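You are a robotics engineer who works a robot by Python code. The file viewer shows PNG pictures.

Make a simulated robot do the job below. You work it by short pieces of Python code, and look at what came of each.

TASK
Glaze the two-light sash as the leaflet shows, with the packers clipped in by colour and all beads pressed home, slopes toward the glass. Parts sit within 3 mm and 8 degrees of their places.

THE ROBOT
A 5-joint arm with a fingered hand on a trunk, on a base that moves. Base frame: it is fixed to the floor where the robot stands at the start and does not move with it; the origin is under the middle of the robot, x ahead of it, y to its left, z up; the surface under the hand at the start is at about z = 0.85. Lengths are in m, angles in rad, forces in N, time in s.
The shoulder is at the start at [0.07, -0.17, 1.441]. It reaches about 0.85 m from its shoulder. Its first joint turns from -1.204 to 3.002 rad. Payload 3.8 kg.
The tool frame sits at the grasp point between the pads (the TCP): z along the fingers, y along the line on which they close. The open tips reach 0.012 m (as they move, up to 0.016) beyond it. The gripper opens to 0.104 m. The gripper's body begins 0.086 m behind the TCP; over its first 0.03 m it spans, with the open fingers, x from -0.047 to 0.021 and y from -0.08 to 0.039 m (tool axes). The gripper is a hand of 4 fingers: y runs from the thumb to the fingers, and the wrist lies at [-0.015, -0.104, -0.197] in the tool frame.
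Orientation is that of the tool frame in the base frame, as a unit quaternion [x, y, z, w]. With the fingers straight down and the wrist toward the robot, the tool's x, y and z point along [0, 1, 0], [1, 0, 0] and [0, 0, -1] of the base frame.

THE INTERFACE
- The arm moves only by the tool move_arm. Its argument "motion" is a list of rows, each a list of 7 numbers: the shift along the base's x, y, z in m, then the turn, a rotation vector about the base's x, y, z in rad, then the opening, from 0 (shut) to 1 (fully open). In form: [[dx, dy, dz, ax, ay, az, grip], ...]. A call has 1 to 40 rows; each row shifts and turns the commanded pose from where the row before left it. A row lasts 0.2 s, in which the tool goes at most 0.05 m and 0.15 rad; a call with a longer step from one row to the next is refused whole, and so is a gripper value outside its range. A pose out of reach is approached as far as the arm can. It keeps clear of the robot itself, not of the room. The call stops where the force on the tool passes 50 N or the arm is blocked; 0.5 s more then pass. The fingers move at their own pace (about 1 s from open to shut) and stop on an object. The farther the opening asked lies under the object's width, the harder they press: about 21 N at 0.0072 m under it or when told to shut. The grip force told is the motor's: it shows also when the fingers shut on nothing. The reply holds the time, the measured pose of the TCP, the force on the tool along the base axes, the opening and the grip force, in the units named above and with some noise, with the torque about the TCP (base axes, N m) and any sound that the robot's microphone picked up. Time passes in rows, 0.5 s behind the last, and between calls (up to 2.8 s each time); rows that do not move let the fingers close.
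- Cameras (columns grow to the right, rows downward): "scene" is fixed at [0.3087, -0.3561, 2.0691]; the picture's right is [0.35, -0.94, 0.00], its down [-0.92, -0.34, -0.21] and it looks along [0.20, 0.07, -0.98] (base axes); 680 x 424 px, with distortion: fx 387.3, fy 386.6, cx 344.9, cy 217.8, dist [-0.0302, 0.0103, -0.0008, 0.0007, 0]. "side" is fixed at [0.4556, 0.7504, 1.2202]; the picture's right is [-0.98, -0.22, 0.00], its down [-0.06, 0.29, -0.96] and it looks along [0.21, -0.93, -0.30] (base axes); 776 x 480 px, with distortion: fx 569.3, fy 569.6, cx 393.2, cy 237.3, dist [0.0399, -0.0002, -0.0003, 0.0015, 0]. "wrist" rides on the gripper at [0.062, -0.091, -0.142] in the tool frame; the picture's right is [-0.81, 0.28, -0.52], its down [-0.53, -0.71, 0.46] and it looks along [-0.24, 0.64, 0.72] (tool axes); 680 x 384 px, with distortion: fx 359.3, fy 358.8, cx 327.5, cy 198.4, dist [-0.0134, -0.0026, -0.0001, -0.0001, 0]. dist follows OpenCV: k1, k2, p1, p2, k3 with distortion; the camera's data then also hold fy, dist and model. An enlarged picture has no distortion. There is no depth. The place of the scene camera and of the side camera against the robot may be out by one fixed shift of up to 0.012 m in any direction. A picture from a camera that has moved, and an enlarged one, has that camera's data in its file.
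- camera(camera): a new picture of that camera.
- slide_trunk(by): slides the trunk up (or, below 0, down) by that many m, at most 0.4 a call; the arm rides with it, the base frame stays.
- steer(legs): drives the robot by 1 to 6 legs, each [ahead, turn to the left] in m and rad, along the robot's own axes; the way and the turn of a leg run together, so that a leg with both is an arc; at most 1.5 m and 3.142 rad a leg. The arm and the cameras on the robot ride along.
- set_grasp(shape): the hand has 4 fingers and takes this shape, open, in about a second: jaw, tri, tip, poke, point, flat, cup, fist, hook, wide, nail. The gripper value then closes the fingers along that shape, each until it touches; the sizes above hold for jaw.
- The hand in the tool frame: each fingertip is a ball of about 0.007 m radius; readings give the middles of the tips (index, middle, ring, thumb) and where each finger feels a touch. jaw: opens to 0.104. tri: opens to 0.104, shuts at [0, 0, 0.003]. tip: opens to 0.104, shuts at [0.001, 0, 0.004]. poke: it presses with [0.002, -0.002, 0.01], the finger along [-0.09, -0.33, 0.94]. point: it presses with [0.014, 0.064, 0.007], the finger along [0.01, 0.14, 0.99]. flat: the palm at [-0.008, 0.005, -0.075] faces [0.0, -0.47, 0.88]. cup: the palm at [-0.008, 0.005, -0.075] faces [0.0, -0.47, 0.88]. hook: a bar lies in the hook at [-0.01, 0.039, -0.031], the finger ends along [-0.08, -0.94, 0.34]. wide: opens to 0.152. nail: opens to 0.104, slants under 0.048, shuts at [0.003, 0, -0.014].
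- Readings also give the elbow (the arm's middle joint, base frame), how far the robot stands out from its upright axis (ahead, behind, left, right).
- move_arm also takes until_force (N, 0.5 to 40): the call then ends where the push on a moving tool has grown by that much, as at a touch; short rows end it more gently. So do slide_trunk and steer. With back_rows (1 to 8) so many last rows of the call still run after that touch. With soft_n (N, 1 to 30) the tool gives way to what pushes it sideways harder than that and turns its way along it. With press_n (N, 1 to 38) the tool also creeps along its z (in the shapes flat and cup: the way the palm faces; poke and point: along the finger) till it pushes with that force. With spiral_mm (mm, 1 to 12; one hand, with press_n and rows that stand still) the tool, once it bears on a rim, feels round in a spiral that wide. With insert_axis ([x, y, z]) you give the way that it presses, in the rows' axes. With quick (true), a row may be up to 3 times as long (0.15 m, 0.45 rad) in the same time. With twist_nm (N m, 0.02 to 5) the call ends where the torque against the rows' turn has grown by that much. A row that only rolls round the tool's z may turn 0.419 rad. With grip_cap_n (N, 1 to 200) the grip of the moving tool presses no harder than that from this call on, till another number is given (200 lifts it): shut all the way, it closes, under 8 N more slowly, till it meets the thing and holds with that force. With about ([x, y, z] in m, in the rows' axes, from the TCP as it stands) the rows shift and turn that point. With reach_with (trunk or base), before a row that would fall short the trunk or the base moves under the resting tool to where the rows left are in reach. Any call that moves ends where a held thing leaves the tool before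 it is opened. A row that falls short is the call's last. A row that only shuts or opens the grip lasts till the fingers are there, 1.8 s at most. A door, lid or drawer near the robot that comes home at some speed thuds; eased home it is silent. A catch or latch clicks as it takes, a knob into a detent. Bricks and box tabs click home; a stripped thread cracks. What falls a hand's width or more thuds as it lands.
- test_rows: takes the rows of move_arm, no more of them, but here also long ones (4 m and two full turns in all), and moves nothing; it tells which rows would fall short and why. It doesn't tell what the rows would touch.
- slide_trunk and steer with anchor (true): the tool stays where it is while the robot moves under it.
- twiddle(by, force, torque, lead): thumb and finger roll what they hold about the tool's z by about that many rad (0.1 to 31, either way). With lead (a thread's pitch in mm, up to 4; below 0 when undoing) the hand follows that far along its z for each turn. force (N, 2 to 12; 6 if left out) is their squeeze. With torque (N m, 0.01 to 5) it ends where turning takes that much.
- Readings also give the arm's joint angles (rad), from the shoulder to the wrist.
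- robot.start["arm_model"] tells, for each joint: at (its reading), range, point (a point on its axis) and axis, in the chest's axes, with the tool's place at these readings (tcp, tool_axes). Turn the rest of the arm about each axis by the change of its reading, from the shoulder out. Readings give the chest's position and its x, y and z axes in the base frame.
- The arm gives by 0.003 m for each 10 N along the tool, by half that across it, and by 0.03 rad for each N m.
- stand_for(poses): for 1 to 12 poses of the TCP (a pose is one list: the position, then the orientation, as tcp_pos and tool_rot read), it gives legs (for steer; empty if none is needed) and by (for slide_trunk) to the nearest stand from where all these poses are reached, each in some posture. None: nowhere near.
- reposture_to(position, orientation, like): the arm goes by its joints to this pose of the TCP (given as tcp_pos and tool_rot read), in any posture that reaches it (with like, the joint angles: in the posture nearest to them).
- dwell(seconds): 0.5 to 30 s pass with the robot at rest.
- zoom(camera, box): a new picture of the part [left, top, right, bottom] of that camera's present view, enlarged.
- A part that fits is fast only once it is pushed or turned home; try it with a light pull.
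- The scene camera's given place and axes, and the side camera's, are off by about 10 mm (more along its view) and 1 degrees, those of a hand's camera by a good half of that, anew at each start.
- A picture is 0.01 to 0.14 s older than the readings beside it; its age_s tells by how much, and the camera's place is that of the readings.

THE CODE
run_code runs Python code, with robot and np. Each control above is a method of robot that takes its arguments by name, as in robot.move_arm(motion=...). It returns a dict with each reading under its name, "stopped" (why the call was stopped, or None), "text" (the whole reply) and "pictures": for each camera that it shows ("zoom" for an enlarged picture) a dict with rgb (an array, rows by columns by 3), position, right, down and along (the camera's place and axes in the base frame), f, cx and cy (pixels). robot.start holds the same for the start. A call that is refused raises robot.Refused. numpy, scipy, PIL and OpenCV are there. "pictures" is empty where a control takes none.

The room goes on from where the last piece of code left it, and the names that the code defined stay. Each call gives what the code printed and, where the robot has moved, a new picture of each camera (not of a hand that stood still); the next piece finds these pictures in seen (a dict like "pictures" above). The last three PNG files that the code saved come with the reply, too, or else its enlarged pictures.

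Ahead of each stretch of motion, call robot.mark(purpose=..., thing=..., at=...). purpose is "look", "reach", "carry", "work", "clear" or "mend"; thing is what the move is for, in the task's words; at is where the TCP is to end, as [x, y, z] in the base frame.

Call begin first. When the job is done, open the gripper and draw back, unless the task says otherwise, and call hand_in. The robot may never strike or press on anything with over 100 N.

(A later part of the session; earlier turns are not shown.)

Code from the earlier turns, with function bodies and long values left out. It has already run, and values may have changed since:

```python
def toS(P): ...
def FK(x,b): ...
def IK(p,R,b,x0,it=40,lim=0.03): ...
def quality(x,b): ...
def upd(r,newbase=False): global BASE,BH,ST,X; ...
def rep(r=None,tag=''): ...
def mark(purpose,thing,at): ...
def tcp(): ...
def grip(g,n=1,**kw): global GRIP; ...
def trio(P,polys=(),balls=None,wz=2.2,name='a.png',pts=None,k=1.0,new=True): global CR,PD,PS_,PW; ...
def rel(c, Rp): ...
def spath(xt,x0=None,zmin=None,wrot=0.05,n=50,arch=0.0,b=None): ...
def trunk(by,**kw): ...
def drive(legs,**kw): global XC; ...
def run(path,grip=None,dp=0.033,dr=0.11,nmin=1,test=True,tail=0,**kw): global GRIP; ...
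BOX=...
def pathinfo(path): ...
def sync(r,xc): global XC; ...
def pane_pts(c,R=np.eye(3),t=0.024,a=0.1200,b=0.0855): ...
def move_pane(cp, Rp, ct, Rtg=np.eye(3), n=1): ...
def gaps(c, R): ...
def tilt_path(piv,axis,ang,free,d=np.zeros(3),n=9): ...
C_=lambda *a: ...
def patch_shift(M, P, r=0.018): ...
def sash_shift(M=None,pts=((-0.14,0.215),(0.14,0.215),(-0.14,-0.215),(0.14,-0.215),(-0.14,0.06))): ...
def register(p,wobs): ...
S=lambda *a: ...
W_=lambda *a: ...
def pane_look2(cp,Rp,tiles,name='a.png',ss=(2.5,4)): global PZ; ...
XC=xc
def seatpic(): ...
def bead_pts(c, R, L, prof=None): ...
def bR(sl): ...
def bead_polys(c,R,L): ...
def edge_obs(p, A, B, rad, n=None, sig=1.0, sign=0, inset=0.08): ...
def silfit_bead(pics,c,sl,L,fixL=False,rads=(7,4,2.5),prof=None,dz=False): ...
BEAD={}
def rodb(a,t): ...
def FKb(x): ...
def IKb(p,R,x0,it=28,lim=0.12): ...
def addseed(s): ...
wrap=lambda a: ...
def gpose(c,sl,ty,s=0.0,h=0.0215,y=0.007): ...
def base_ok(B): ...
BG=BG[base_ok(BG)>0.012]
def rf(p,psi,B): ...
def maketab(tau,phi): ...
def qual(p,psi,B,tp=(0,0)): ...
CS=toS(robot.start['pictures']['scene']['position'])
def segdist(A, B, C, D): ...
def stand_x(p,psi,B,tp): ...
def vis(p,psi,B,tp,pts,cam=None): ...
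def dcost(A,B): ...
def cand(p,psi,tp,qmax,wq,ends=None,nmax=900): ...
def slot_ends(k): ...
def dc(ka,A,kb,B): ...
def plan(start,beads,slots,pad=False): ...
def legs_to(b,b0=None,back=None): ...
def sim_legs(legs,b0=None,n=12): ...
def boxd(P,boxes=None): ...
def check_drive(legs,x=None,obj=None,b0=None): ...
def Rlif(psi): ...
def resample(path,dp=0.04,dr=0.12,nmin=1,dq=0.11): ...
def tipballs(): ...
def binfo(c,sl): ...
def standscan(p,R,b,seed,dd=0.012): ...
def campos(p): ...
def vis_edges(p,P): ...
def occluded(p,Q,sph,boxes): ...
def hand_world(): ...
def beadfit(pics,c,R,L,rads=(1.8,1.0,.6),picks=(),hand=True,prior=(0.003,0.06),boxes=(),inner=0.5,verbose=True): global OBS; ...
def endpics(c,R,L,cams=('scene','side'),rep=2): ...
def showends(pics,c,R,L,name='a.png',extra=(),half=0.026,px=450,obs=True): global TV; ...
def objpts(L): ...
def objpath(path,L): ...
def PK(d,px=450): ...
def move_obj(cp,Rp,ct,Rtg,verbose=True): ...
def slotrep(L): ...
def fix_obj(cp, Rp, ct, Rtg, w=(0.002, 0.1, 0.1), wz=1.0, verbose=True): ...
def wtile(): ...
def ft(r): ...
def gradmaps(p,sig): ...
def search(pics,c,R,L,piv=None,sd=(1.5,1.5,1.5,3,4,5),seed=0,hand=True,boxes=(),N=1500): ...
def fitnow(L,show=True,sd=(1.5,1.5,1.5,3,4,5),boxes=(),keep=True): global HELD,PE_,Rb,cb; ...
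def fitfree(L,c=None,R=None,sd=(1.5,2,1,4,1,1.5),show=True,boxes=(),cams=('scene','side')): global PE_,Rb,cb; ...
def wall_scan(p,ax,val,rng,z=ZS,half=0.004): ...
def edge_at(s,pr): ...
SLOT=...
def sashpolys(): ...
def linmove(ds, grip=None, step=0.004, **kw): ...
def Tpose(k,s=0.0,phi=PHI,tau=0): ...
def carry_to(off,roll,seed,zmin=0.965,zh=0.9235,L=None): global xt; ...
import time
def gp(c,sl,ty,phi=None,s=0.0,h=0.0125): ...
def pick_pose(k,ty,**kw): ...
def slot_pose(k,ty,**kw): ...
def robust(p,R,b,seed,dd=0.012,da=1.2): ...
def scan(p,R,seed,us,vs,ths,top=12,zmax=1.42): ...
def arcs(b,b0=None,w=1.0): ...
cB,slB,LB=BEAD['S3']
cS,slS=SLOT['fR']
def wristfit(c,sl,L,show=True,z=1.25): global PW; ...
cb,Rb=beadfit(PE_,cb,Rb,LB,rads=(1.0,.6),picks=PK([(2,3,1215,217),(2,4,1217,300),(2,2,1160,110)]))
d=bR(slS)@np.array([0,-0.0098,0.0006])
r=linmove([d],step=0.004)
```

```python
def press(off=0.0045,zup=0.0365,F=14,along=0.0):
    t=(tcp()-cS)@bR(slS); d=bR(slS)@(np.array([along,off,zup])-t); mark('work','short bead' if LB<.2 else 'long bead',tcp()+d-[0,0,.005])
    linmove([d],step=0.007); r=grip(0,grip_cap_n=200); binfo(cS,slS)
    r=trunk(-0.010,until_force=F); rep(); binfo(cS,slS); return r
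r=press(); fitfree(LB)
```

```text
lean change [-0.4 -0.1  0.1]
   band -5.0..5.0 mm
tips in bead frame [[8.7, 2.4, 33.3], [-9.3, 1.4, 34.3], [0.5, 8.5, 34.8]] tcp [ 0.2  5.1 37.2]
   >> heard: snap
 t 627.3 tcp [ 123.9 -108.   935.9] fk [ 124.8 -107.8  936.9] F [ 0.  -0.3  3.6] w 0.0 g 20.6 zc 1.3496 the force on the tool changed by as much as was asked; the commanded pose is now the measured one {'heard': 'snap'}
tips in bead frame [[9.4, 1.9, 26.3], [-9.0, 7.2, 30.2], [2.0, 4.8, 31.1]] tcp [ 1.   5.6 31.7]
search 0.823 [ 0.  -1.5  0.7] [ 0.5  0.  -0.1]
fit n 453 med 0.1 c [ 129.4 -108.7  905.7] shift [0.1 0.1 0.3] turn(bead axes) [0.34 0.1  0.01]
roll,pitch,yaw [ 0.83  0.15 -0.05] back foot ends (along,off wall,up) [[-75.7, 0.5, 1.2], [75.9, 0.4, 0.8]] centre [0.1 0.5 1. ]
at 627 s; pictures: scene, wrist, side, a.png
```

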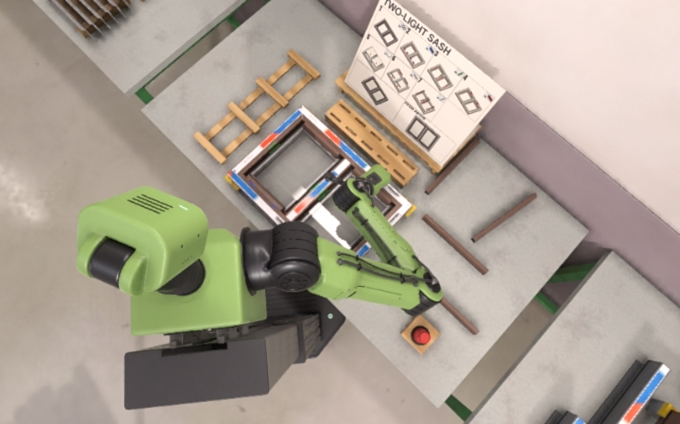

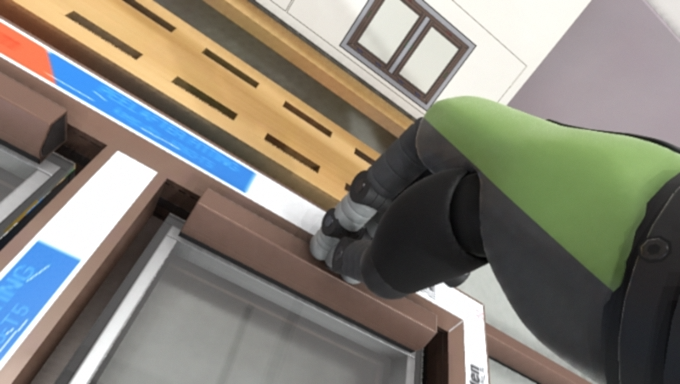

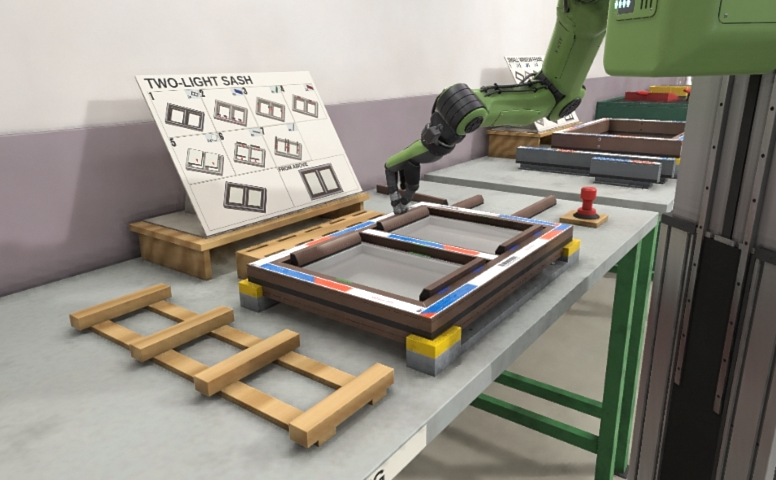

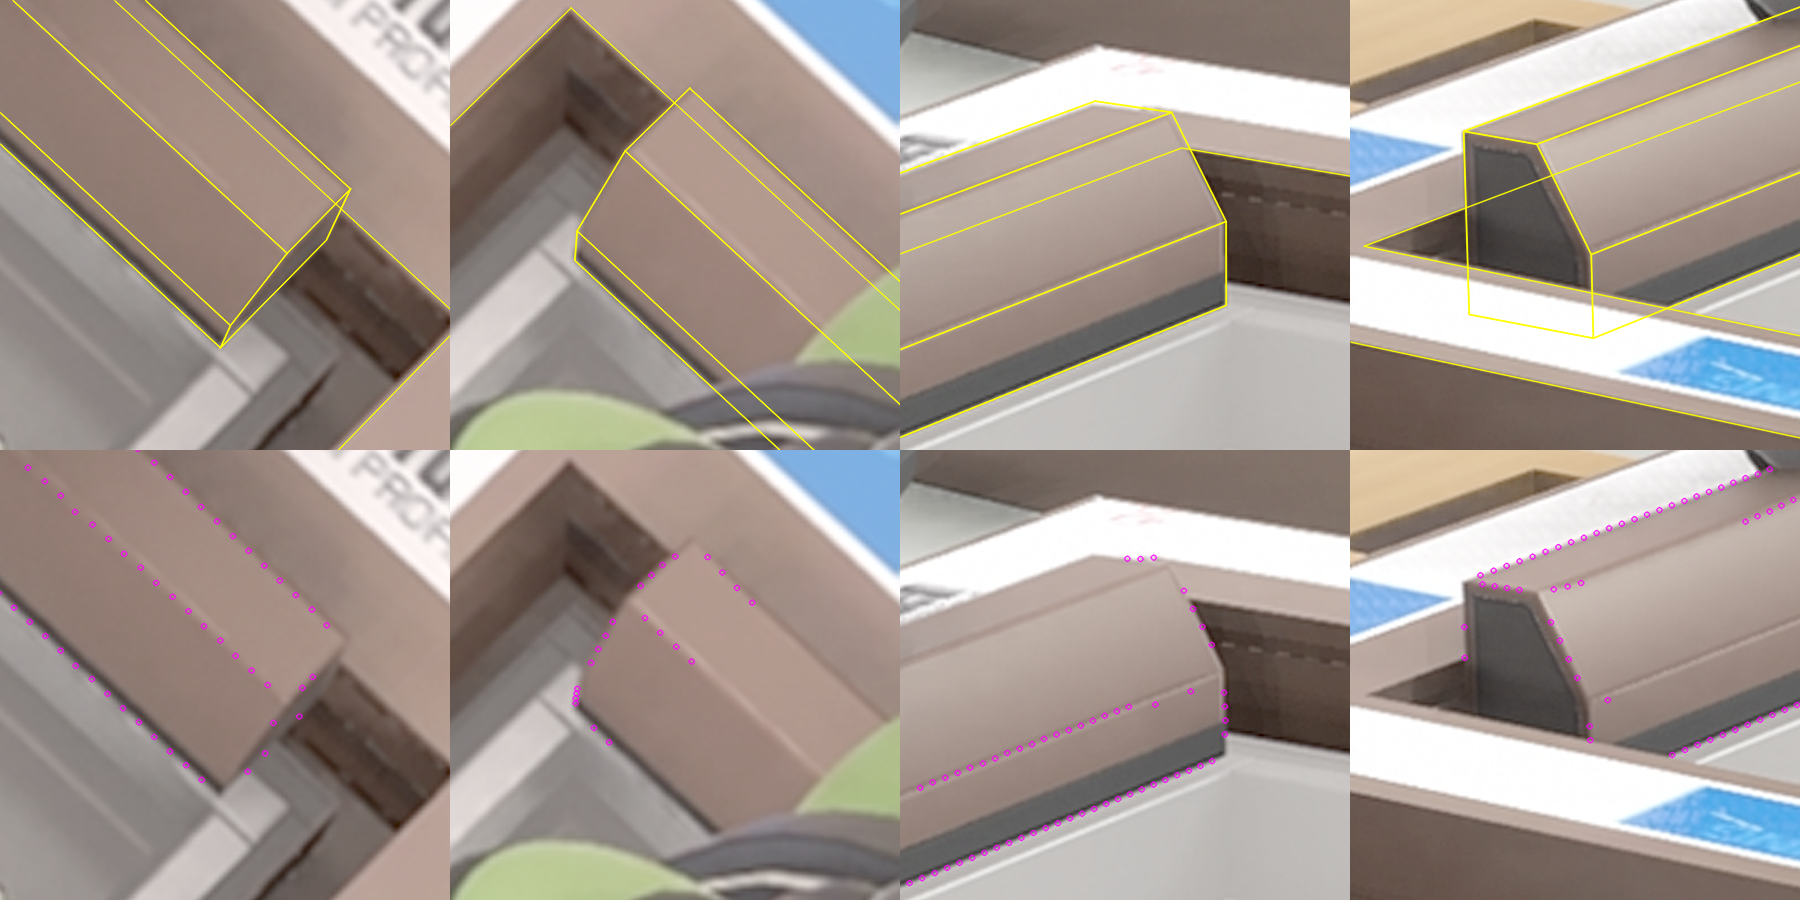

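```python
BOX['b_f']=np.array([[0.111,-0.186,0.9],[0.130,0.187,0.928]])
def seeds_for(p,psi,b):
    out=[]
    for tp in [(0,0),(12,0),(-12,0),(0,12)]:
        try: x=stand_x(p,psi,np.array([b],float),tp)[0]
        except Exception: continue
        if np.isfinite(x).all() and np.abs(x[:5]).sum()>0: out.append(x)
    return out
def best_at(p,R,b,zmax=1.44):
    psi=np.degrees(np.arctan2(R[1,1],R[0,1])); best=None
    for s in seeds_for(p,psi,b):
        r=robust(p,R,b,s)
        if r and r[3]<zmax and r[4]>1.2 and r[5]>0.02 and (best is None or r[1]/10+r[2]<best[1]/10+best[2]): best=r
    return best
def show_at(b,items):
    print('stand',b)
    for k,ty in items:
        p,R=(slot_pose if k in SLOT else pick_pose)(k,ty); r=best_at(p,R,b)
        print('   ',k,ty,None if r is None else (r[0].round(2).tolist(),np.round(r[1:],2).tolist()))
IT=[('L3','T'),('L4','T'),('mR','T'),('sL','T'),('mL','F'),('sR','F'),('L2','F'),('L2','T')]
for b in ([-0.369,-0.115,50.6],[-0.369,-0.115,35],[-0.369,-0.115,65],[-0.45,-0.2,50],[-0.45,-0.2,65],[-0.5,-0.1,50],[-0.45,-0.115,50]): show_at(b,IT)
```

```text
stand [-0.369, -0.115, 50.6]
    L3 T None
    L4 T None
    mR T None
    sL T None
    mL F None
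    sR F None
    L2 F None
    L2 T None
stand [-0.369, -0.115, 35]
    L3 T ([-0.8, 1.14, 1.56, -0.4, 1.6, 1.39], [8.94, 1.91, 1.41, 1.37, 0.11])
    L4 T None
    mR T None
    sL T None
    mL F None
    sR F None
    L2 F None
    L2 T None
stand [-0.369, -0.115, 65]
    L3 T None
    L4 T None
    mR T ([-1.04, 1.18, 2.17, -0.31, 0.82, 1.4], [3.92, 1.01, 1.41, 1.39, 0.05])
    sL T None
    mL F ([-1.01, 1.53, 2.35, -0.53, 1.17, 1.35], [6.29, 1.24, 1.36, 1.33, 0.05])
    sR F None
    L2 F None
    L2 T None
stand [-0.45, -0.2, 50]
    L3 T ([-0.86, 1.19, 1.45, -0.43, 1.87, 1.39], [11.89, 2.35, 1.41, 1.37, 0.16])
    L4 T None
    mR T None
    sL T None
    mL F None
    sR F ([-1.05, 1.61, 2.0, -0.05, 1.02, 1.38], [3.22, 0.73, 1.39, 1.38, 0.16])
    L2 F None
    L2 T None
stand [-0.45, -0.2, 65]
    L3 T None
    L4 T None
    mR T ([-0.92, 1.61, 2.08, -0.24, 1.27, 1.35], [4.59, 0.97, 1.36, 1.34, 0.13])
    sL T None
    mL F ([-0.9, 1.95, 2.13, -0.29, 1.6, 1.3], [4.95, 0.97, 1.31, 1.29, 0.09])
    sR F None
    L2 F None
    L2 T None
stand [-0.5, -0.1, 50]
    L3 T ([-0.9, 1.26, 1.07, -0.04, 1.95, 1.36], [5.01, 1.2, 1.37, 1.34, 0.14])
    L4 T None
    mR T ([-0.9, 1.8, 1.97, 0.03, 1.25, 1.32], [3.75, 0.98, 1.33, 1.31, 0.14])
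    sL T None
    mL F ([-0.85, 2.07, 2.04, -0.03, 1.51, 1.28], [4.42, 1.19, 1.29, 1.26, 0.14])
    sR F None
    L2 F None
    L2 T None
stand [-0.45, -0.115, 50]
    L3 T None
    L4 T None
    mR T ([-0.9, 1.81, 2.16, -0.15, 1.26, 1.31], [4.71, 1.1, 1.32, 1.3, 0.1])
    sL T None
    mL F ([-0.82, 2.13, 2.23, -0.2, 1.58, 1.26], [5.59, 1.38, 1.27, 1.24, 0.09])
    sR F None
    L2 F None
    L2 T None
at 627 s; pictures: none, as the robot has not moved
```

```python
t0=time.time(); RB={}
def rmap(k,ty,pose=None,tl=40):
    p,R=pose or (slot_pose if k in SLOT else pick_pose)(k,ty); psi=np.degrees(np.arctan2(R[1,1],R[0,1])); m=(BG[:,0]>-0.63)&(BG[:,1]>-0.5)&(BG[:,1]<0.33)&(BG[:,2]>-20)&(BG[:,2]<115)
    B=BG[m]; q=qual(p,psi,B,(0,0)); B=B[q<6]; Xs=stand_x(p,psi,B,(0,0)); o={}
    for b,s in zip(B,Xs):
        r=robust(p,R,b,s,dd=0.01,da=1.5)
        if r and r[3]<1.45 and r[4]>1.2 and r[5]>0.02: o[tuple(np.round(b,3))]=r
    RB[k,ty]=o; print(k,ty,len(B),len(o),round(time.time()-t0))
for k,ty in [('L3','T'),('L4','T'),('L2','F'),('L2','T')]: rmap(k,ty)
```

```text
L3 T 997 639 17
L4 T 1508 1066 44
L2 F 22 22 44
L2 T 116 11 45
at 627 s; pictures: none, as the robot has not moved
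```

```python
t0=time.time()
for k,ty in [('mR','T'),('sL','T')]: rmap(k,ty)
```

```text
mR T 1595 1315 16
sL T 1644 1396 33
at 627 s; pictures: none, as the robot has not moved
```

```python
t0=time.time()
for k,ty in [('mL','F'),('sR','F'),('sR','T')]: rmap(k,ty)
```

```text
mL F 1677 1472 17
sR F 1155 979 28
sR T 88 65 29
at 627 s; pictures: none, as the robot has not moved
```

```python
t0=time.time()
L1R=(np.array([0.30,-0.283,0.85]),-90.0)
rmap('L1r','T',gp(*L1R,'T')); rmap('L1r','F',gp(*L1R,'F')); rmap('L1e','T',pick_pose('L1','T',s=0.105)); rmap('L1e','F',pick_pose('L1','F',s=0.105)); print(pick_pose('L1','T',s=0.105)[0])
sc_=lambda r:r[1]/10+r[2]
def common(*ks,top=6):
    c=set.intersection(*[set(RB[k]) for k in ks]); c=sorted(c,key=lambda b:sum(sc_(RB[k][b]) for k in ks)); print(ks,len(c))
    for b in c[:top]: print('   ',[float(a) for a in b],[(round(float(RB[k][b][1]),1),round(float(RB[k][b][2]),1),round(float(RB[k][b][3]),2)) for k in ks])
    return c
for ks in [(('L3','T'),('mR','T')),(('L4','T'),('mR','T')),(('L3','T'),('sL','T')),(('L4','T'),('sL','T')),(('L3','T'),('L4','T'),('mR','T')),(('L3','T'),('mL','F'),('mR','T')),(('L4','T'),('sR','F')),(('L2','F'),),(('L2','T'),),(('L1e','T'),('L1r','T')),(('L1e','F'),('L1r','F')),(('sR','T'),),(('L1e','T'),('L1r','T'),('sL','T')),(('L1e','T'),('L1r','T'),('mR','T'))]: common(*ks)
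```

```text
L1r T 465 171 8
L1r F 69 68 10
L1e T 732 327 17
L1e F 68 66 18
[ 0.2682 -0.2418  0.8625]
(('L3', 'T'), ('mR', 'T')) 79
    [-0.475, 0.0, 40.0] [(3.9, 1.2, 1.33), (3.2, 0.9, 1.35)]
    [-0.475, 0.025, 40.0] [(4.0, 1.3, 1.32), (2.8, 0.8, 1.37)]
    [-0.5, -0.025, 50.0] [(4.1, 1.4, 1.35), (2.8, 0.7, 1.39)]
    [-0.45, 0.0, 40.0] [(4.1, 1.2, 1.36), (3.3, 0.9, 1.35)]
    [-0.475, -0.025, 45.0] [(4.3, 1.2, 1.36), (3.1, 0.8, 1.36)]
    [-0.45, 0.025, 35.0] [(3.8, 1.1, 1.32), (3.3, 1.0, 1.34)]
(('L4', 'T'), ('mR', 'T')) 105
    [-0.5, 0.025, 35.0] [(4.1, 1.4, 1.38), (3.2, 1.1, 1.32)]
    [-0.375, 0.1, 20.0] [(4.1, 1.2, 1.37), (3.6, 1.2, 1.32)]
    [-0.425, 0.075, 25.0] [(4.1, 1.3, 1.37), (3.5, 1.2, 1.32)]
    [-0.475, 0.05, 30.0] [(4.2, 1.3, 1.37), (3.3, 1.2, 1.31)]
    [-0.525, 0.025, 40.0] [(4.5, 1.6, 1.37), (3.0, 0.9, 1.35)]
    [-0.5, 0.05, 35.0] [(4.6, 1.6, 1.36), (3.0, 0.9, 1.34)]
(('L3', 'T'), ('sL', 'T')) 20
    [-0.55, -0.125, 70.0] [(4.8, 1.7, 1.38), (3.8, 1.2, 1.27)]
    [-0.525, -0.075, 65.0] [(4.5, 1.7, 1.38), (4.2, 1.2, 1.27)]
    [-0.575, -0.2, 80.0] [(5.1, 1.7, 1.39), (3.9, 1.2, 1.27)]
    [-0.55, -0.1, 70.0] [(4.8, 1.9, 1.36), (3.7, 1.1, 1.29)]
    [-0.55, -0.15, 70.0] [(5.2, 1.6, 1.4), (3.8, 1.3, 1.24)]
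    [-0.5, -0.025, 60.0] [(4.6, 1.7, 1.37), (4.6, 1.2, 1.28)]
(('L4', 'T'), ('sL', 'T')) 0
(('L3', 'T'), ('L4', 'T'), ('mR', 'T')) 19
    [-0.375, 0.1, 20.0] [(3.9, 1.1, 1.29), (4.1, 1.2, 1.37), (3.6, 1.2, 1.32)]
    [-0.375, 0.075, 20.0] [(3.7, 1.0, 1.3), (3.7, 1.1, 1.39), (4.7, 1.4, 1.3)]
    [-0.425, 0.075, 25.0] [(3.9, 1.2, 1.28), (4.1, 1.3, 1.37), (3.5, 1.2, 1.32)]
    [-0.35, 0.1, 15.0] [(3.7, 1.0, 1.28), (3.9, 1.1, 1.36), (4.7, 1.5, 1.3)]
    [-0.4, 0.1, 20.0] [(4.0, 1.2, 1.26), (4.2, 1.3, 1.35), (3.6, 1.2, 1.31)]
    [-0.475, 0.05, 30.0] [(4.0, 1.3, 1.26), (4.2, 1.3, 1.37), (3.3, 1.2, 1.31)]
(('L3', 'T'), ('mL', 'F'), ('mR', 'T')) 45
    [-0.5, -0.025, 50.0] [(4.1, 1.4, 1.35), (3.4, 0.8, 1.36), (2.8, 0.7, 1.39)]
    [-0.525, -0.075, 60.0] [(4.5, 1.5, 1.38), (3.3, 0.7, 1.38), (2.9, 0.7, 1.41)]
    [-0.55, -0.125, 70.0] [(4.8, 1.7, 1.38), (3.3, 0.7, 1.4), (3.0, 0.6, 1.43)]
    [-0.525, -0.1, 60.0] [(4.9, 1.5, 1.39), (3.4, 0.8, 1.36), (3.0, 0.7, 1.4)]
    [-0.5, -0.05, 50.0] [(4.4, 1.3, 1.36), (3.7, 0.9, 1.34), (3.0, 0.8, 1.37)]
    [-0.525, -0.05, 50.0] [(4.0, 1.3, 1.33), (3.5, 0.9, 1.33), (3.1, 0.8, 1.36)]
(('L4', 'T'), ('sR', 'F')) 193
    [-0.5, -0.05, 30.0] [(4.1, 1.1, 1.4), (2.9, 0.9, 1.35)]
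    [-0.5, -0.025, 25.0] [(3.8, 1.0, 1.36), (3.1, 1.0, 1.33)]
    [-0.475, 0.0, 20.0] [(3.7, 1.0, 1.34), (3.1, 1.1, 1.32)]
    [-0.45, -0.025, 20.0] [(3.9, 1.0, 1.37), (3.1, 1.1, 1.33)]
    [-0.525, -0.05, 30.0] [(4.0, 1.1, 1.37), (3.1, 1.0, 1.34)]
    [-0.425, 0.0, 15.0] [(3.6, 0.9, 1.36), (3.1, 1.2, 1.32)]
(('L2', 'F'),) 22
    [-0.325, -0.25, 40.0] [(5.2, 2.2, 1.4)]
    [-0.3, -0.1, 30.0] [(5.9, 2.5, 1.38)]
    [-0.3, -0.075, 30.0] [(6.1, 2.5, 1.37)]
    [-0.325, -0.125, 35.0] [(6.2, 2.5, 1.37)]
    [-0.35, -0.3, 45.0] [(5.9, 2.6, 1.38)]
    [-0.325, -0.15, 35.0] [(6.1, 2.6, 1.37)]
(('L2', 'T'),) 11
    [-0.325, -0.325, 50.0] [(3.9, 1.4, 1.26)]
    [-0.325, -0.3, 50.0] [(4.0, 1.5, 1.26)]
    [-0.35, -0.35, 55.0] [(4.4, 1.6, 1.26)]
    [-0.35, -0.35, 60.0] [(4.4, 1.6, 1.28)]
    [-0.325, -0.275, 50.0] [(4.2, 1.7, 1.25)]
    [-0.35, -0.35, 65.0] [(4.5, 1.7, 1.29)]
(('L1e', 'T'), ('L1r', 'T')) 162
    [-0.35, -0.275, 65.0] [(3.2, 0.8, 1.34), (3.4, 0.9, 1.33)]
    [-0.35, -0.3, 65.0] [(3.2, 0.8, 1.33), (3.4, 0.9, 1.32)]
    [-0.325, -0.2, 50.0] [(3.1, 0.8, 1.3), (3.3, 1.0, 1.29)]
    [-0.35, -0.325, 65.0] [(3.3, 0.8, 1.32), (3.5, 0.9, 1.31)]
    [-0.35, -0.25, 60.0] [(3.2, 0.8, 1.32), (3.4, 1.0, 1.31)]
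    [-0.35, -0.225, 60.0] [(3.1, 0.8, 1.33), (3.5, 1.0, 1.31)]
(('L1e', 'F'), ('L1r', 'F')) 24
    [-0.225, 0.225, 10.0] [(6.3, 1.6, 1.42), (6.3, 1.7, 1.41)]
    [-0.225, 0.2, 10.0] [(6.1, 1.9, 1.39), (6.2, 1.9, 1.4)]
    [-0.25, 0.25, 10.0] [(6.2, 1.8, 1.41), (5.8, 2.2, 1.37)]
    [-0.275, 0.175, 15.0] [(6.1, 2.0, 1.39), (5.9, 2.2, 1.38)]
    [-0.25, 0.225, 10.0] [(6.1, 2.0, 1.39), (5.9, 2.3, 1.37)]
    [-0.375, 0.075, 30.0] [(5.8, 2.0, 1.41), (5.3, 2.5, 1.37)]
(('sR', 'T'),) 65
    [-0.25, 0.275, -5.0] [(5.6, 1.3, 1.42)]
    [-0.2, 0.225, 0.0] [(6.0, 1.3, 1.41)]
    [-0.275, 0.25, 0.0] [(5.9, 1.4, 1.42)]
    [-0.225, 0.225, 0.0] [(6.3, 1.4, 1.4)]
    [-0.225, 0.25, -5.0] [(6.2, 1.4, 1.4)]
    [-0.225, 0.2, 5.0] [(6.6, 1.4, 1.41)]
(('L1e', 'T'), ('L1r', 'T'), ('sL', 'T')) 2
    [-0.4, -0.225, 80.0] [(3.9, 1.2, 1.36), (6.3, 2.3, 1.3), (4.3, 0.9, 1.25)]
    [-0.425, -0.35, 90.0] [(4.4, 1.5, 1.35), (7.5, 2.8, 1.3), (3.1, 0.9, 1.24)]
(('L1e', 'T'), ('L1r', 'T'), ('mR', 'T')) 84
    [-0.375, -0.35, 75.0] [(3.4, 0.9, 1.34), (3.8, 1.1, 1.33), (5.9, 1.1, 1.27)]
    [-0.375, -0.35, 80.0] [(3.4, 0.9, 1.36), (3.8, 1.1, 1.35), (6.2, 1.1, 1.31)]
    [-0.375, -0.325, 75.0] [(3.4, 0.9, 1.35), (3.8, 1.1, 1.34), (6.4, 1.1, 1.29)]
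    [-0.375, -0.325, 80.0] [(3.4, 0.9, 1.37), (3.9, 1.2, 1.35), (6.6, 1.2, 1.33)]
    [-0.375, -0.3, 75.0] [(3.4, 0.9, 1.36), (3.8, 1.1, 1.34), (6.8, 1.2, 1.31)]
    [-0.4, -0.375, 80.0] [(3.7, 1.0, 1.33), (4.3, 1.3, 1.32), (5.3, 0.9, 1.3)]
at 627 s; pictures: none, as the robot has not moved
```

```python
for b,r in sorted(RB['L2','F'].items(),key=lambda t:sc_(t[1])): print([float(a) for a in b],r[0].round(2),np.round(r[1:],2))
c=common(('mL','F'),('L3','T'),('sL','T'),top=20)
print(CS, toS(np.array([0.4556,0.7504,1.2202])))
```

```text
[-0.325, -0.25, 40.0] [ 0.54  0.67  0.56 -1.5   1.99  1.38] [5.16 2.23 1.4  1.36 0.06]
[-0.3, -0.1, 30.0] [ 0.56  0.73  0.54 -1.4   1.79  1.36] [5.86 2.48 1.38 1.33 0.06]
[-0.3, -0.075, 30.0] [ 0.6   0.77  0.45 -1.33  1.75  1.35] [6.06 2.47 1.37 1.33 0.06]
[-0.325, -0.125, 35.0] [ 0.63  0.78  0.39 -1.35  1.8   1.35] [6.22 2.5  1.37 1.33 0.07]
[-0.35, -0.3, 45.0] [ 0.61  0.7   0.49 -1.53  2.02  1.36] [5.94 2.56 1.38 1.34 0.07]
[-0.325, -0.15, 35.0] [ 0.6   0.74  0.49 -1.42  1.84  1.35] [6.13 2.55 1.37 1.33 0.07]
[-0.3, -0.05, 30.0] [ 0.64  0.8   0.37 -1.28  1.7   1.34] [6.44 2.56 1.36 1.32 0.06]
[-0.3, -0.125, 30.0] [ 0.52  0.71  0.65 -1.48  1.83  1.36] [5.88 2.63 1.38 1.33 0.06]
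[-0.275, -0.025, 25.0] [ 0.59  0.77  0.51 -1.33  1.68  1.35] [6.3  2.6  1.37 1.32 0.05]
[-0.275, -0.075, 25.0] [ 0.5   0.71  0.72 -1.48  1.77  1.35] [5.93 2.69 1.37 1.33 0.05]
[-0.325, -0.175, 35.0] [ 0.57  0.72  0.59 -1.5   1.87  1.35] [6.29 2.74 1.37 1.33 0.07]
[-0.275, 0.0, 25.0] [ 0.64  0.8   0.42 -1.28  1.63  1.33] [6.85 2.77 1.35 1.31 0.05]
[-0.25, 0.0, 20.0] [ 0.54  0.74  0.66 -1.4   1.65  1.34] [6.64 2.84 1.36 1.31 0.03]
[-0.35, -0.2, 40.0] [ 0.64  0.77  0.43 -1.45  1.87  1.34] [6.94 2.82 1.36 1.31 0.08]
[-0.375, -0.325, 50.0] [ 0.7   0.77  0.36 -1.51  2.    1.33] [7.24 2.86 1.36 1.31 0.06]
[-0.25, -0.025, 20.0] [ 0.5   0.71  0.77 -1.48  1.69  1.34] [6.49 2.95 1.36 1.31 0.03]
[-0.25, 0.025, 20.0] [ 0.59  0.77  0.56 -1.34  1.6   1.33] [7.15 2.98 1.35 1.3  0.03]
[-0.3, -0.15, 30.0] [ 0.5   0.69  0.78 -1.58  1.85  1.35] [6.31 3.1  1.37 1.32 0.06]
[-0.275, -0.1, 25.0] [ 0.47  0.69  0.84 -1.58  1.8   1.34] [6.38 3.13 1.37 1.31 0.05]
[-0.35, -0.225, 40.0] [ 0.62  0.74  0.53 -1.53  1.91  1.34] [7.39 3.12 1.36 1.31 0.08]
[-0.325, -0.2, 35.0] [ 0.54  0.69  0.71 -1.6   1.9   1.34] [6.91 3.29 1.37 1.31 0.07]
[-0.25, -0.05, 20.0] [ 0.46  0.69  0.9  -1.58  1.72  1.33] [7.08 3.41 1.36 1.29 0.03]
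(('mL', 'F'), ('L3', 'T'), ('sL', 'T')) 8
    [-0.525, -0.075, 65.0] [(3.2, 0.7, 1.41), (4.5, 1.7, 1.38), (4.2, 1.2, 1.27)]
    [-0.55, -0.125, 70.0] [(3.3, 0.7, 1.4), (4.8, 1.7, 1.38), (3.8, 1.2, 1.27)]
    [-0.55, -0.1, 70.0] [(3.2, 0.6, 1.42), (4.8, 1.9, 1.36), (3.7, 1.1, 1.29)]
    [-0.575, -0.2, 80.0] [(3.5, 0.7, 1.41), (5.1, 1.7, 1.39), (3.9, 1.2, 1.27)]
    [-0.55, -0.15, 70.0] [(3.4, 0.7, 1.39), (5.2, 1.6, 1.4), (3.8, 1.3, 1.24)]
    [-0.525, -0.05, 60.0] [(3.2, 0.7, 1.4), (4.4, 1.7, 1.36), (4.5, 1.4, 1.25)]
    [-0.575, -0.225, 80.0] [(3.5, 0.8, 1.39), (5.7, 1.6, 1.4), (4.0, 1.3, 1.25)]
    [-0.55, -0.05, 60.0] [(3.2, 0.7, 1.39), (4.8, 1.9, 1.32), (4.2, 1.5, 1.24)]
[-0.1817 -0.3008  2.0691] [-0.4919  0.7715  1.2202]
at 627 s; pictures: none, as the robot has not moved
```

```python
p,R=pick_pose('L2','F'); seed=[0.6,0.77,0.45,-1.33,1.75,1.35]
for th in (24,26,28,30,32,34):
    o=[]
    for a in (0.05,0.06,0.07,0.08,0.09,0.10,0.11,0.12,0.13):
        b=sim_legs([[a,np.radians(th)-BASE[2]]])[-1]; r=robust(p,R,[b[0],b[1],th],seed,dd=0.012,da=2.0)
        o.append(None if r is None else (a,round(float(r[0][2]),2),round(float(r[1]),1),round(float(r[2]),1),round(float(r[5]),2)))
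    print(th,[a for a in o if a])
```

```text
24 [(0.1, 0.75, 15.3, 6.9, 0.04), (0.11, 0.69, 8.7, 3.9, 0.05), (0.12, 0.64, 6.8, 3.0, 0.05), (0.13, 0.59, 5.9, 2.5, 0.04)]
26 [(0.08, 0.73, 49.3, 21.7, -0.0), (0.09, 0.66, 10.8, 4.7, 0.06), (0.1, 0.6, 7.9, 3.4, 0.06), (0.11, 0.55, 6.6, 2.8, 0.05), (0.12, 0.5, 5.8, 2.4, 0.04), (0.13, 0.45, 5.3, 2.2, 0.03)]
28 [(0.07, 0.64, 16.0, 6.8, 0.04), (0.08, 0.58, 9.7, 4.0, 0.07), (0.09, 0.52, 7.6, 3.2, 0.06), (0.1, 0.46, 6.5, 2.7, 0.05), (0.11, 0.41, 5.8, 2.4, 0.05), (0.12, 0.36, 5.4, 2.1, 0.04), (0.13, 0.32, 5.0, 2.0, 0.03)]
30 [(0.06, 0.56, 13.2, 5.5, 0.05), (0.07, 0.5, 9.2, 3.8, 0.07), (0.08, 0.44, 7.5, 3.0, 0.06), (0.09, 0.39, 6.5, 2.6, 0.06), (0.1, 0.34, 5.9, 2.3, 0.05), (0.11, 0.29, 5.5, 2.1, 0.04), (0.12, 0.24, 5.1, 2.0, 0.03)]
32 [(0.05, 0.48, 12.1, 4.9, 0.05), (0.06, 0.42, 8.9, 3.6, 0.08), (0.07, 0.37, 7.5, 3.0, 0.07), (0.08, 0.32, 6.6, 2.6, 0.06), (0.09, 0.27, 6.0, 2.3, 0.05), (0.1, 0.22, 5.6, 2.1, 0.05)]
34 [(0.05, 0.36, 8.9, 3.5, 0.07), (0.06, 0.31, 7.5, 2.9, 0.07), (0.07, 0.25, 6.7, 2.6, 0.06), (0.08, 0.21, 6.1, 2.3, 0.06)]
at 627 s; pictures: none, as the robot has not moved
```

```python
legs=[[0.10,np.radians(28)-BASE[2]]]; xu=XC.copy(); xu[5]=1.42; check_drive(legs,xu)
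mark('clear','short bead',tcp()+[0,0,0.07]); trunk(1.42-X[5]); rep()
cB,slB,LB=BEAD['L2']; p,R=pick_pose('L2','F'); mark('reach','long bead',p)
drive(legs)
xt,e=IK(p,R,BASE,np.array(seed)); print(xt.round(3),e,quality(xt,BASE))
path=spath(xt,XC,zmin=0.95); print(pathinfo(path)); print(np.array([FK(x,BASE)[0] for x in path[::5]]).round(3))
```

```text
legs [[0.1, -22.605]] end [-0.291 -0.052] 28.0 arm 0.176 base 0.054 obj 0.067 umax 0.167 tcp [ 166.4 -234.9 1007.3]
 t 628.7 tcp [ 124.1 -107.8 1005.9] fk [ 124.4 -107.9 1006.3] F [-1.3  0.3 -0.5] w 0.0 g 20.9 zc 1.4217  
base [-0.2918 -0.0508] 28.13
 t 630.5 tcp [ 166.5 -232.6 1006.5] fk [ 166.  -233.1 1006.7] F [-0.1 -0.5  0.6] w 0.0 g 20.9 zc 1.4221  
[ 0.606  0.774  0.455 -1.326  1.713  1.346] 5.621519301707417e-08 (np.float64(5.421367368356896), np.float64(2.194678931611957))
{'zmin': 0.938, 'zmax': 1.007, 'end': [356.3, -475.8, 937.9], 'clear': 0.054, 'tilt': 7.4, 'jump': 0.074}
[[ 0.166 -0.233  1.007]
 [ 0.186 -0.255  1.001]
 [ 0.205 -0.278  0.989]
 [ 0.224 -0.302  0.975]
 [ 0.243 -0.326  0.963]
 [ 0.265 -0.35   0.954]
 [ 0.289 -0.376  0.95 ]
 [ 0.314 -0.403  0.951]
 [ 0.337 -0.433  0.954]
 [ 0.353 -0.461  0.95 ]]
at 630 s; pictures: scene, wrist, side
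```

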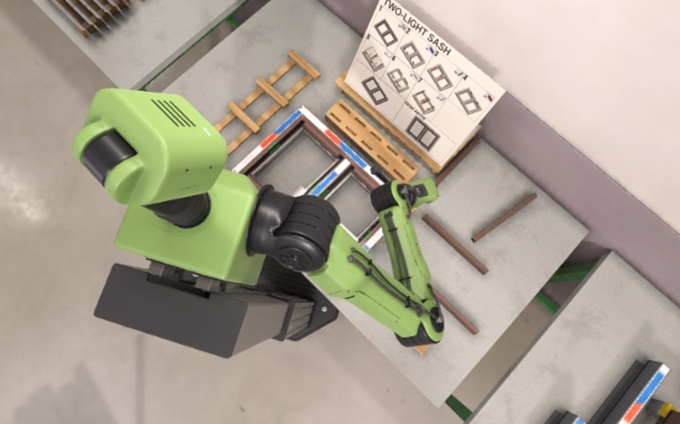

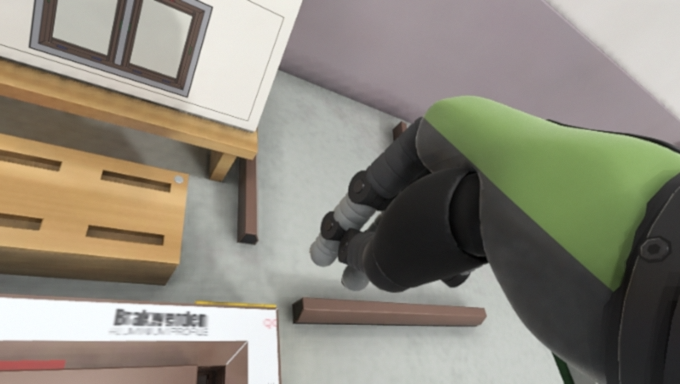

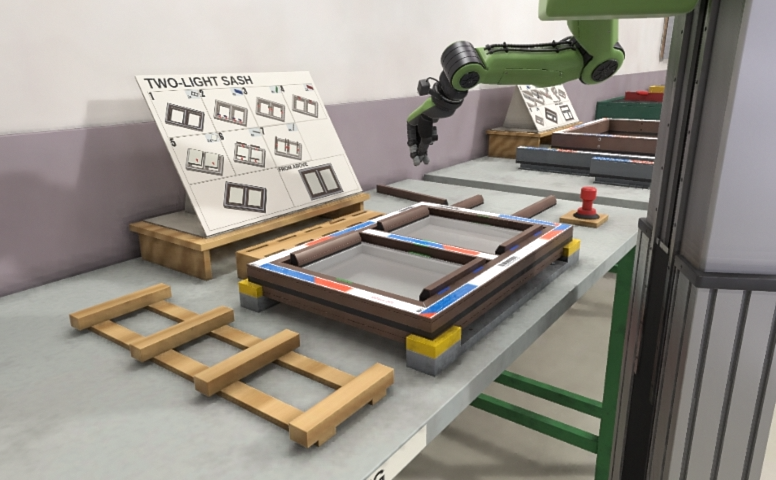

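```python
r=run(path,grip=0.36); rep(); trunk(0.8875-tcp()[2]); rep(); binfo(cB,slB)
xw=wristfit(cB,slB,LB,z=1.0)
trio(tcp()-[0,0,0.012],bead_polys(cB,bR(slB),LB),k=1.5,name='b.png')
```

```text
band -5.0..5.0 mm
 t 634.8 tcp [ 356.4 -476.7  938.2] fk [ 356.5 -476.4  938.9] F [ 0.1 -0.2 -0.1] w 0.0375 g 0.0 zc 1.4219  
 t 636.0 tcp [ 358.5 -476.   888.2] fk [ 357.6 -476.8  888.3] F [0.4 0.3 0.3] w 0.0375 g 0.0 zc 1.3721  
tips in bead frame [[-10.0, 34.1, 32.8], [5.7, 35.0, 33.1], [-2.8, -18.0, 36.3]] tcp [-1.8  9.2 38.3]
wrist fit along,across [0.5 1.6] yaw 0.08
at 636 s; pictures: scene, wrist, side, a.png, b.png
```

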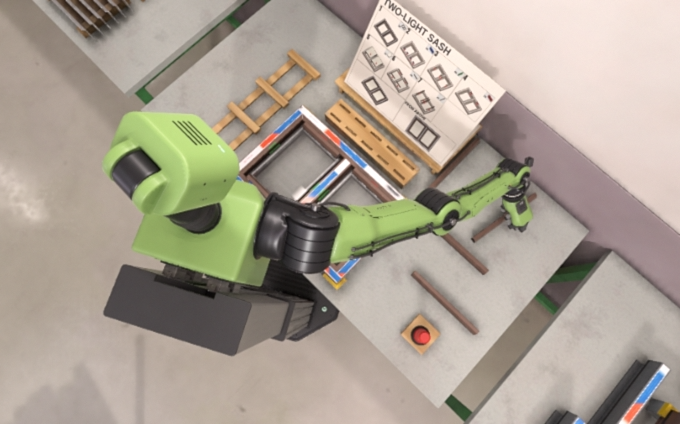

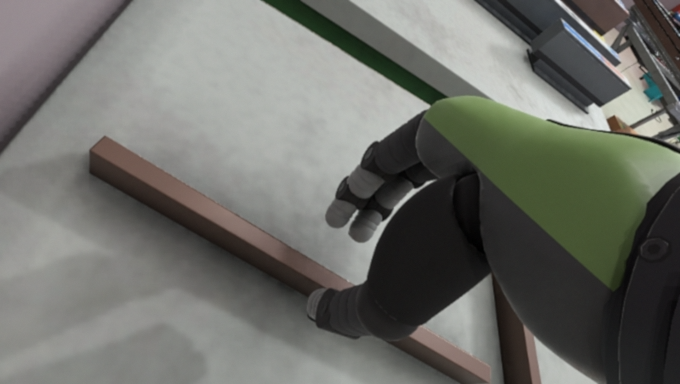

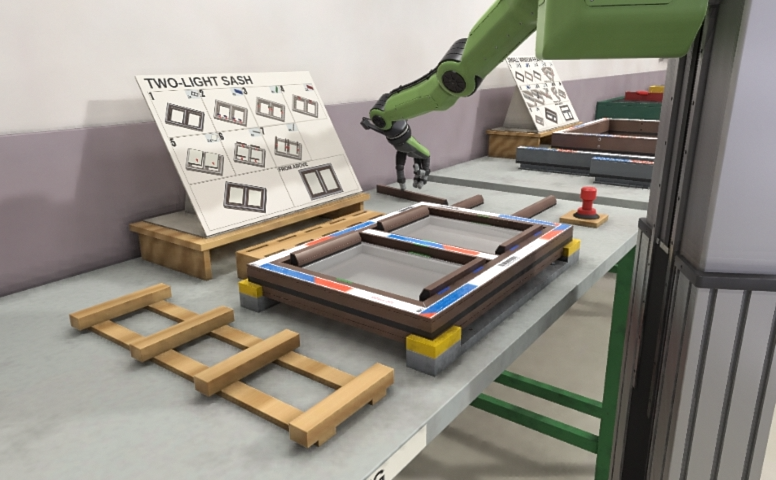

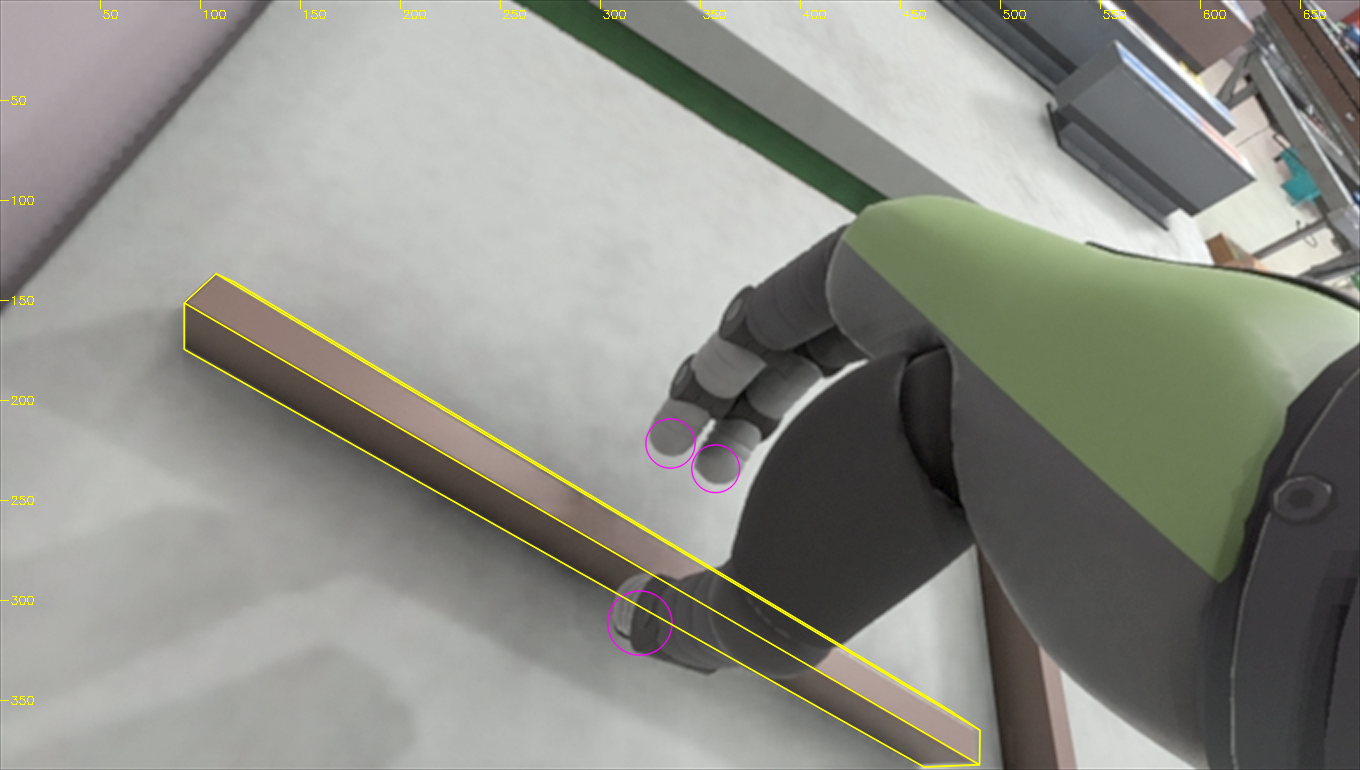

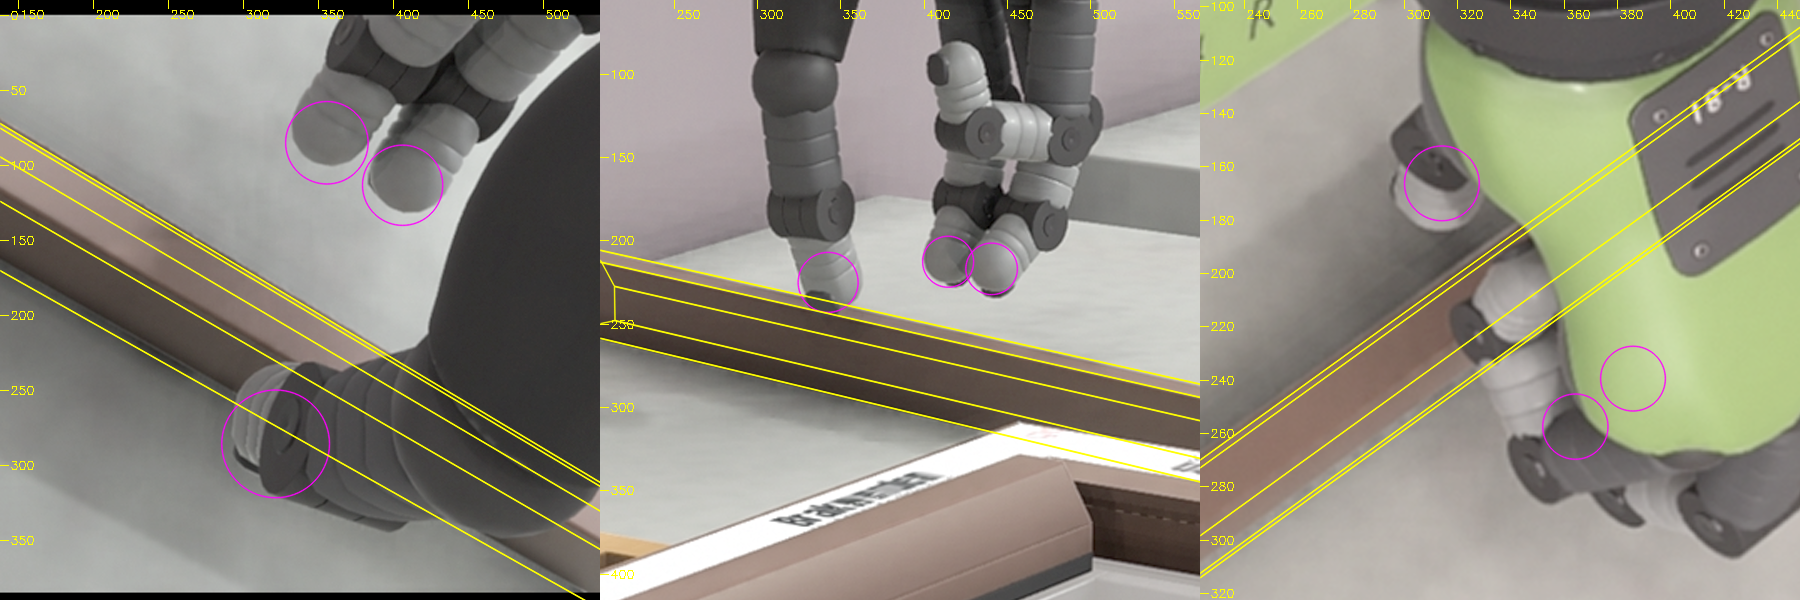

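```python
r=trunk(0.8600-tcp()[2],until_force=3); rep(); binfo(cB,slB); ft(r)
```

```text
t 638.5 tcp [ 357.7 -477.7  862.5] fk [ 357.5 -476.8  863.2] F [-0.1  0.7 -0.3] w 0.0385 g 0.0 zc 1.3443 the force on the tool changed by as much as was asked; the commanded pose is now the measured one {'touch': [[0.0129, 0.0264, 0.0127], None, None, None]}
tips in bead frame [[-9.4, 36.1, 7.3], [6.3, 36.8, 7.5], [-2.4, -16.2, 10.5]] tcp [-1.5 10.2 12.8]
638.5 [[7.8, 25.6, 4.5], [-7.9, 26.4, 4.2], [0.6, -26.7, 2.8]] 0.0385 0.0
at 638 s; pictures: scene, wrist, side
```

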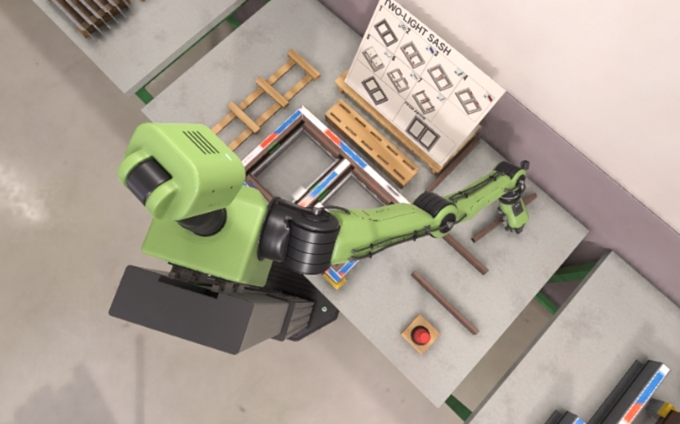

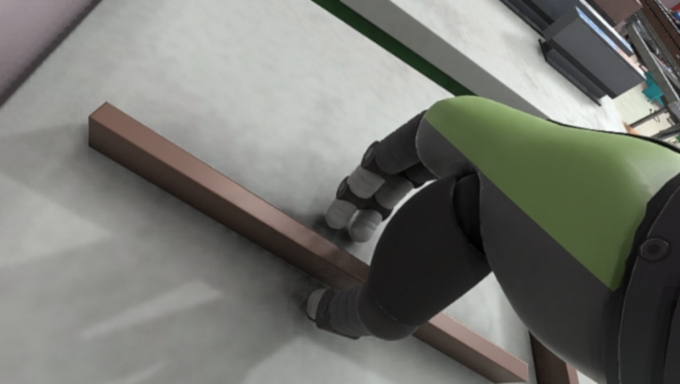

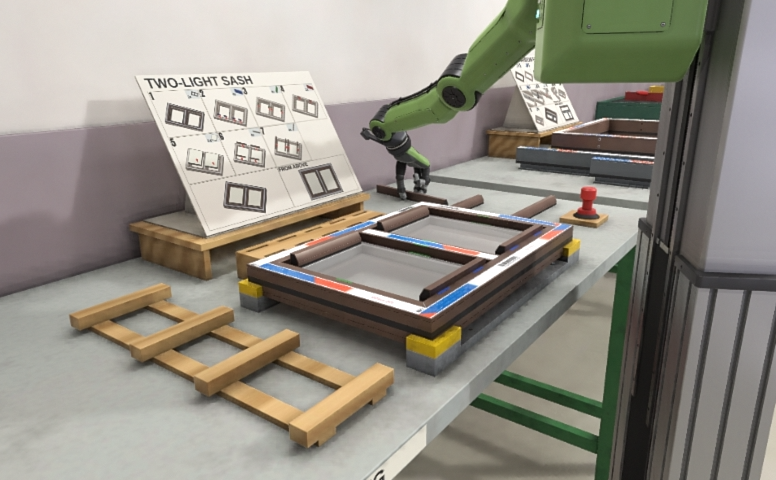

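```python
r=grip(0,n=5,grip_cap_n=8); rep(); ft(r); binfo(cB,slB)
HELD=rel(cB,bR(slB)); cS,slS=SLOT['mL']
trio(tcp()-[0,0,0.005],bead_polys(cB,bR(slB),LB),k=1.5)
```

```text
t 640.8 tcp [ 357.9 -477.5  862.4] fk [ 357.2 -477.1  862.9] F [-0.1 -0.   0.3] w 0.0139 g 7.9 zc 1.3445  {'touch': [[0.009, 0.0073, 0.0044], [-0.0087, 0.006, 0.0042], None, [-0.0001, -0.0112, 0.0037]]}
640.8 [[9.0, 12.0, 4.4], [-7.7, 11.2, 3.7], [0.1, -17.2, 2.8]] 0.0139 7.9
tips in bead frame [[-10.8, 22.3, 7.7], [5.9, 21.4, 8.4], [-2.0, -6.9, 10.1]] tcp [-1.5 10.2 12.7]
at 641 s; pictures: scene, wrist, side, a.png
```

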